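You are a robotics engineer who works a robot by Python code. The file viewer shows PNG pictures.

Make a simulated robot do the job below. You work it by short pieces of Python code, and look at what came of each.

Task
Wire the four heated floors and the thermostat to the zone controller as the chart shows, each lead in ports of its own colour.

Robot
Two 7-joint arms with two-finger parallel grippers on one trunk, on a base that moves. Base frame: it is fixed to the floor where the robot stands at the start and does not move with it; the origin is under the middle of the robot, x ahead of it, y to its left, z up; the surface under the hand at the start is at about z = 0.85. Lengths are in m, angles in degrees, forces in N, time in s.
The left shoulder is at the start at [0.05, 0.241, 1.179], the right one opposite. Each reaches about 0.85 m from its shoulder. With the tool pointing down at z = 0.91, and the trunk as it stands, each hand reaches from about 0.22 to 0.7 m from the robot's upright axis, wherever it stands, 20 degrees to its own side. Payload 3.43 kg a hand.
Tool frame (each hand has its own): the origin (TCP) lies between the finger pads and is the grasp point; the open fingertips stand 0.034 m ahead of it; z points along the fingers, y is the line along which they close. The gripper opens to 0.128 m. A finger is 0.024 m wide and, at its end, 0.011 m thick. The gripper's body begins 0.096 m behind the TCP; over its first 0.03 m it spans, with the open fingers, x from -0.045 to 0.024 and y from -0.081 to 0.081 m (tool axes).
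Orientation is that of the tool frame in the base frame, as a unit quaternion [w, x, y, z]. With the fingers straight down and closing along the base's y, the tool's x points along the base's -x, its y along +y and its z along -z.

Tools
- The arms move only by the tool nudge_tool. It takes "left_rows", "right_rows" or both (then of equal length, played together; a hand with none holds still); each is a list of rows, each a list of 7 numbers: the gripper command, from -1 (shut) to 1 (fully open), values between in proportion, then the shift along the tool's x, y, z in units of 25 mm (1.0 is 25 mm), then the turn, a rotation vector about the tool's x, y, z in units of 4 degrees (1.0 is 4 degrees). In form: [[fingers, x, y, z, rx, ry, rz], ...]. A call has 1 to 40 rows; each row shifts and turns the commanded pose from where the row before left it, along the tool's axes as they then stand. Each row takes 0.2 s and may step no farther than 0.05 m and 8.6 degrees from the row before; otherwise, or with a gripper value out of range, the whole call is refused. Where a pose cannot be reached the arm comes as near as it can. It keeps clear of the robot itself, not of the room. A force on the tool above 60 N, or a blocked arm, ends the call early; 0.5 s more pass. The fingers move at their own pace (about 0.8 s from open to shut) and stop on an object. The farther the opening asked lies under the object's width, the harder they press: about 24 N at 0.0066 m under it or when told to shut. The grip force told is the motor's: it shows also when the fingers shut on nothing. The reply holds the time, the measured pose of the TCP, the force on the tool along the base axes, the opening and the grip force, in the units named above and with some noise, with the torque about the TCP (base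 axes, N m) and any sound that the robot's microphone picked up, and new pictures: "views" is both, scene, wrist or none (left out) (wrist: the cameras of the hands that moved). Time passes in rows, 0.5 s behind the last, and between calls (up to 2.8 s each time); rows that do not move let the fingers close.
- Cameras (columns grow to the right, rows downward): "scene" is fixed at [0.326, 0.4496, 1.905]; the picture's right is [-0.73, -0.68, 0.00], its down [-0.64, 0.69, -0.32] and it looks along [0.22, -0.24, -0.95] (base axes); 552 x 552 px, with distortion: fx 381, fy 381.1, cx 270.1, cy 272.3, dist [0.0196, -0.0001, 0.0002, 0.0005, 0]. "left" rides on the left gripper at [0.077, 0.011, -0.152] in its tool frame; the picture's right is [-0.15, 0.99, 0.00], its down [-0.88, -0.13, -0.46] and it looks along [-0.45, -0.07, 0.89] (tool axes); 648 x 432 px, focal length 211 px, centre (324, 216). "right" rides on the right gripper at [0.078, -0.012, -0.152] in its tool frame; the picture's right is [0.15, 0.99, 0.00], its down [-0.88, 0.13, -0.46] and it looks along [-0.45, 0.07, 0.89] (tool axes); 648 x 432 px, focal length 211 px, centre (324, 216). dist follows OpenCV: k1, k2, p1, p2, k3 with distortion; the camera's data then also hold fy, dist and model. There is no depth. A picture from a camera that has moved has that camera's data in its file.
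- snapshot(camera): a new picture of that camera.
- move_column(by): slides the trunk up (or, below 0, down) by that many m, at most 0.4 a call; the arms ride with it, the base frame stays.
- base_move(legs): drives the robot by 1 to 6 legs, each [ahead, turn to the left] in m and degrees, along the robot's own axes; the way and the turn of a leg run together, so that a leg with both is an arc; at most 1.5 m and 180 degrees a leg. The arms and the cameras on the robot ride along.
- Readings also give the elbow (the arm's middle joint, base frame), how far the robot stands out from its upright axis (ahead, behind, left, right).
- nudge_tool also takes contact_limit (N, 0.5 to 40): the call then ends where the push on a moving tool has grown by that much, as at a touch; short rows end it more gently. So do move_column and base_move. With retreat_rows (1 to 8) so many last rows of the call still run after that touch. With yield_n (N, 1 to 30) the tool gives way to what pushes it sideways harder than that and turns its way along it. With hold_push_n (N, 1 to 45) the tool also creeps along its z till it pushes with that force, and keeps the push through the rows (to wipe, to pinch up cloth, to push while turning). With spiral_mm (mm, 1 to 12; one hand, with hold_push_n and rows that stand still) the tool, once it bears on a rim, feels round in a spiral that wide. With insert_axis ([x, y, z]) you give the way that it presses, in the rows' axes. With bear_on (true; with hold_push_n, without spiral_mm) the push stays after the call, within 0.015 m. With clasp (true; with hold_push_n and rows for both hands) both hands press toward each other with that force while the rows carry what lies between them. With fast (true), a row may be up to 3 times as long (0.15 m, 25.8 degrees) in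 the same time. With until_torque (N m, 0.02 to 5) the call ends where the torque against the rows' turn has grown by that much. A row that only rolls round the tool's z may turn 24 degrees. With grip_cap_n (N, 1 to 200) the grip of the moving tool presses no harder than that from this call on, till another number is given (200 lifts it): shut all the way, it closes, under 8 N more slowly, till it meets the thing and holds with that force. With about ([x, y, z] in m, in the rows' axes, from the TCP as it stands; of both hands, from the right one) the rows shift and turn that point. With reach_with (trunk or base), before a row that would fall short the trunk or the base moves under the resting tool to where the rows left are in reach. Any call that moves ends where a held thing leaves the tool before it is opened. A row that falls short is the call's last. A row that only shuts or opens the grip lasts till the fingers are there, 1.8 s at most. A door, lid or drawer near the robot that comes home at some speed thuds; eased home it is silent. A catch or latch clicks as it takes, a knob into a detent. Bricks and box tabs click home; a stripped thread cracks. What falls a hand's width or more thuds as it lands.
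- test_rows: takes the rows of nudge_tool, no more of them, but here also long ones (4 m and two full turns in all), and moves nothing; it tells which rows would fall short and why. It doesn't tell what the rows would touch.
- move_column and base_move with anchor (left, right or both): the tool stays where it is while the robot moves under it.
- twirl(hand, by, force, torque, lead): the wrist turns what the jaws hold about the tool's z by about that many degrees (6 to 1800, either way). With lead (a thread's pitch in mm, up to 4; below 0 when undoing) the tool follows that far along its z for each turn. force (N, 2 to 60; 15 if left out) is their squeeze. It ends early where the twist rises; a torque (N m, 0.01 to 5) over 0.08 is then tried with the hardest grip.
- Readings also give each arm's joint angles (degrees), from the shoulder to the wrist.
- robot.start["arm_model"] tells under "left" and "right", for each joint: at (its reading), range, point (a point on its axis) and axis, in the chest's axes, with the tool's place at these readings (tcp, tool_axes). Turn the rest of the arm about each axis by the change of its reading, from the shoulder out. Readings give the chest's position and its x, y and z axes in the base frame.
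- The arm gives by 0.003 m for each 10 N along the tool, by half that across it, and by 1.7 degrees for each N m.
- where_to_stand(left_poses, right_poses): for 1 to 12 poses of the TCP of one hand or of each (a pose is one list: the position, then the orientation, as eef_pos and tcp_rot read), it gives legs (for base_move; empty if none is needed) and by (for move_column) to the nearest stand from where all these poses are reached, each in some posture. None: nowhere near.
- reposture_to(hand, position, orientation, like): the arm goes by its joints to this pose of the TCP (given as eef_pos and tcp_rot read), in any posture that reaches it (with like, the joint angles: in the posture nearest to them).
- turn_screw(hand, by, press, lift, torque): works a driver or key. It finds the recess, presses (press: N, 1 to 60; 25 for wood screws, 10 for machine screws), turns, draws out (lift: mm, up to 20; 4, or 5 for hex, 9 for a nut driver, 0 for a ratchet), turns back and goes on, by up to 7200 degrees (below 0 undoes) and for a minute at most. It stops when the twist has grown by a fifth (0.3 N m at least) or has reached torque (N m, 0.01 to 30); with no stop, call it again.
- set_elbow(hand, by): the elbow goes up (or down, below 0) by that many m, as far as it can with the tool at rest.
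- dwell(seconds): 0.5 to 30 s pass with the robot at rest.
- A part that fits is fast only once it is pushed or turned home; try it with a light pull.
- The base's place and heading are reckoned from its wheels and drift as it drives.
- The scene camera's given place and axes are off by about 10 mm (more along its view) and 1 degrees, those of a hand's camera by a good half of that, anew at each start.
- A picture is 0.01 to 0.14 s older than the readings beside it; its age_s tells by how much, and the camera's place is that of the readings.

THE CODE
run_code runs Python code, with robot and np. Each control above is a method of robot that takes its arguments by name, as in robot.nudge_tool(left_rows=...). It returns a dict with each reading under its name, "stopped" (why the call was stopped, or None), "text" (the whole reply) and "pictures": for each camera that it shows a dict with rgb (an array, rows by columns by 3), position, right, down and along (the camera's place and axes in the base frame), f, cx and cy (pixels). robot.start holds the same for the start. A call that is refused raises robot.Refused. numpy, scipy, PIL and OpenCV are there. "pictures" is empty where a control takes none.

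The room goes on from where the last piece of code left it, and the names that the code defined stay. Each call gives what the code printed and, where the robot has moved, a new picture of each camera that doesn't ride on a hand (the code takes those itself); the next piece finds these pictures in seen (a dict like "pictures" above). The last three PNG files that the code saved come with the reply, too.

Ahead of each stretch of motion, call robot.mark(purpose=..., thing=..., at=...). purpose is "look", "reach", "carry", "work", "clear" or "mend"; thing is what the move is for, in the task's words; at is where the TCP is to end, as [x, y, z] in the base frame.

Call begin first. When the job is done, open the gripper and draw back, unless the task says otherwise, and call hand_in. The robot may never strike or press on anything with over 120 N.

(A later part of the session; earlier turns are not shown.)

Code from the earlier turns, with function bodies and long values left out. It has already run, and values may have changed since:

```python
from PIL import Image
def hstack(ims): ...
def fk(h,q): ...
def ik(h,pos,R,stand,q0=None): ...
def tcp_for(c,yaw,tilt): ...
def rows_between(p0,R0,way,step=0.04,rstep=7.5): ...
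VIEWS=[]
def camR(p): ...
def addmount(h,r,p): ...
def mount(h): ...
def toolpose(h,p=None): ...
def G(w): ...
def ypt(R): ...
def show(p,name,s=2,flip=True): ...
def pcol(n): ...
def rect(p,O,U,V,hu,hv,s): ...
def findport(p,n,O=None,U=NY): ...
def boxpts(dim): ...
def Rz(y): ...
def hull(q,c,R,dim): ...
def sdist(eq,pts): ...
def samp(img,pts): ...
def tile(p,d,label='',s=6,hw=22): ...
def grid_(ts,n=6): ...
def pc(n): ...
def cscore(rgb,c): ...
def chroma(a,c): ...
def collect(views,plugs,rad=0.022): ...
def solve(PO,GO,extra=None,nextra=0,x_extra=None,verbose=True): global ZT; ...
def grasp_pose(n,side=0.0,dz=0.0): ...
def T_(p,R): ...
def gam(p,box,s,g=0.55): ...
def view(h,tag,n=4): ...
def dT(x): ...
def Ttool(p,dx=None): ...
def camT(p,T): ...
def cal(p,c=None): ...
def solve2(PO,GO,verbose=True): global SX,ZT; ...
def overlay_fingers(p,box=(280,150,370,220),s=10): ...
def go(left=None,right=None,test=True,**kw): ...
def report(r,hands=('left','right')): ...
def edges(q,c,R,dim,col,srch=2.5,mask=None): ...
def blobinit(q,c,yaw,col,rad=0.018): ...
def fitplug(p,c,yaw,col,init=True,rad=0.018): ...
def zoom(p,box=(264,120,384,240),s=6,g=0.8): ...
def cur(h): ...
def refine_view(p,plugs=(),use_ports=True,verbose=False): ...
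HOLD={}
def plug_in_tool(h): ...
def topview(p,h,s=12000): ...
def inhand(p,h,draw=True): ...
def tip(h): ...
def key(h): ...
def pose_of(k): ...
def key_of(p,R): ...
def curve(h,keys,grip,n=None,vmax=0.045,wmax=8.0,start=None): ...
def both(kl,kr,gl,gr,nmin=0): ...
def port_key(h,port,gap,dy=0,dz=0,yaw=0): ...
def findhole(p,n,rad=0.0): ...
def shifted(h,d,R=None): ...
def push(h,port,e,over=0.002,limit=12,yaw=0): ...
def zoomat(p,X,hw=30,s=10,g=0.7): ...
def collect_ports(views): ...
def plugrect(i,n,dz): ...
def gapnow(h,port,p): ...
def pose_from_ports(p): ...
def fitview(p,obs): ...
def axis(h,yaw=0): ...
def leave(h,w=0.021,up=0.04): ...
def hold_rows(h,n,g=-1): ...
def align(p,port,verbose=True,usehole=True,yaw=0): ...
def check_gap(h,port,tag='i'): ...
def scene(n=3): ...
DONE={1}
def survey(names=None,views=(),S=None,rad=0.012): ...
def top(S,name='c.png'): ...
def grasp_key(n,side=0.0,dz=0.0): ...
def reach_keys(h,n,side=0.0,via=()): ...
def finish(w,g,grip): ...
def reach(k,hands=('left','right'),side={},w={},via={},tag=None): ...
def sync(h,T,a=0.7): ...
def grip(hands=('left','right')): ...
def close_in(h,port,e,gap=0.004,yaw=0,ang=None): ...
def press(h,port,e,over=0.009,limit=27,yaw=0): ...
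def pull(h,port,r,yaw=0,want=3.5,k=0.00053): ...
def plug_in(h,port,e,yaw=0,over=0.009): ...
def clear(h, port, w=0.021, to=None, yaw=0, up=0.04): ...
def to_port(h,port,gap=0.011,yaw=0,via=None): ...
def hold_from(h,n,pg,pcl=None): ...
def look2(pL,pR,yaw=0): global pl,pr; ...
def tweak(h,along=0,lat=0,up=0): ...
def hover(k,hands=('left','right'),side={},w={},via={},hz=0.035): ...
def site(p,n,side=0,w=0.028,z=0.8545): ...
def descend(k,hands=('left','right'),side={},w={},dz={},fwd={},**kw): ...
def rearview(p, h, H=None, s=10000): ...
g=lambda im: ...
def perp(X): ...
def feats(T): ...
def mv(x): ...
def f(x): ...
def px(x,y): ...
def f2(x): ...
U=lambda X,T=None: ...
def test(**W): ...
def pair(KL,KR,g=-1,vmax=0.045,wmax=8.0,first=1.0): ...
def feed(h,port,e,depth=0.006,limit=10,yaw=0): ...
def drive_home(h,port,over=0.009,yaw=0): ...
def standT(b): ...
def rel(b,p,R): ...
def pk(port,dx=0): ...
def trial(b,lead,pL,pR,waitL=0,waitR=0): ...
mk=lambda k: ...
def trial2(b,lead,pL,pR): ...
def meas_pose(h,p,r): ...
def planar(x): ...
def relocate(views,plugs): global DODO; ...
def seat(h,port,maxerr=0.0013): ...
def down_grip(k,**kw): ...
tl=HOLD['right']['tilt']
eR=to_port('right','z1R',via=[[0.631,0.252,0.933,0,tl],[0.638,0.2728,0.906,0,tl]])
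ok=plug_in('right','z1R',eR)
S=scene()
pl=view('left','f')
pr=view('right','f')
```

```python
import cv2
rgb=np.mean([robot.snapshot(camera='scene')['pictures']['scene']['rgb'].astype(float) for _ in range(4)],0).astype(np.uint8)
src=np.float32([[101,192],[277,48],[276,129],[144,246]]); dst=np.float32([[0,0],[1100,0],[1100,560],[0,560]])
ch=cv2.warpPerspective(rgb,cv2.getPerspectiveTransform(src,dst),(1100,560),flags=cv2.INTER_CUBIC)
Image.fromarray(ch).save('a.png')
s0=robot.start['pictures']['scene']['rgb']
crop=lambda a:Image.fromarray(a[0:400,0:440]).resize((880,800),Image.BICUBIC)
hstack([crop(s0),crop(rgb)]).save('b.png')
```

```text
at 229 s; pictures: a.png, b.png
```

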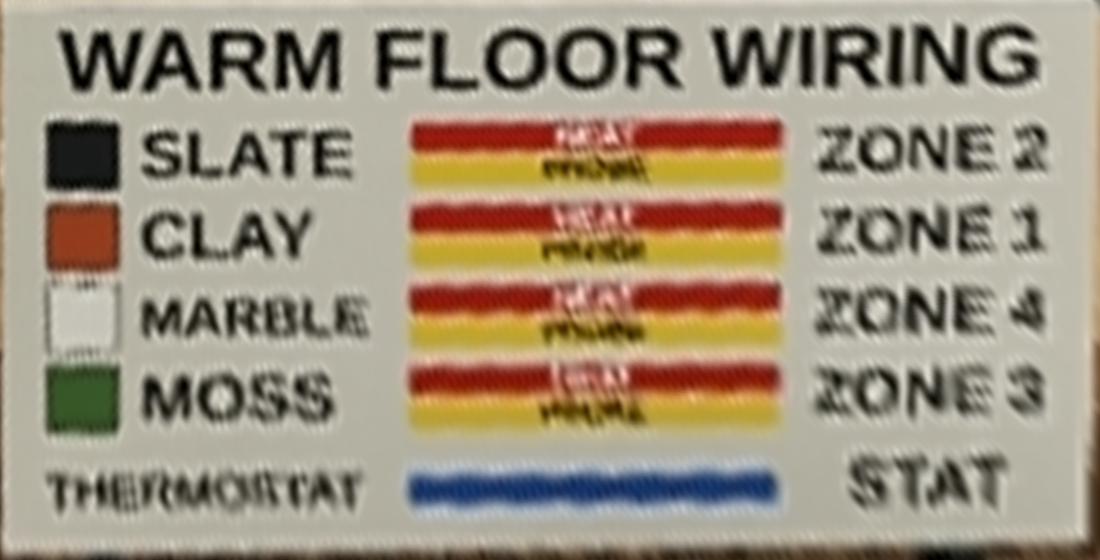

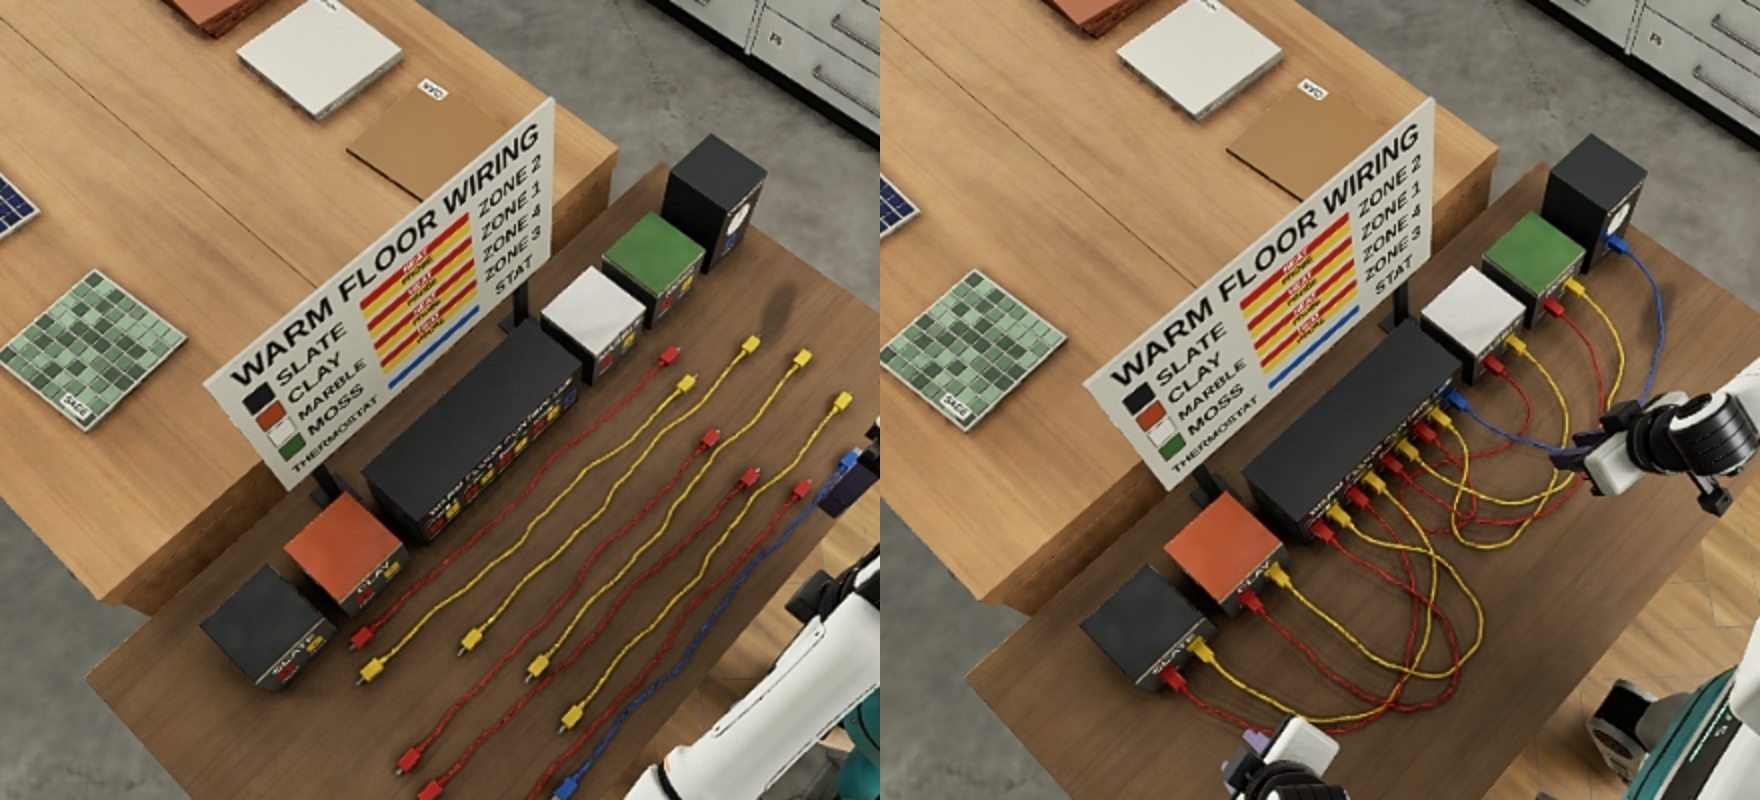

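Request:
hand_in()

```text
Handed in.
```

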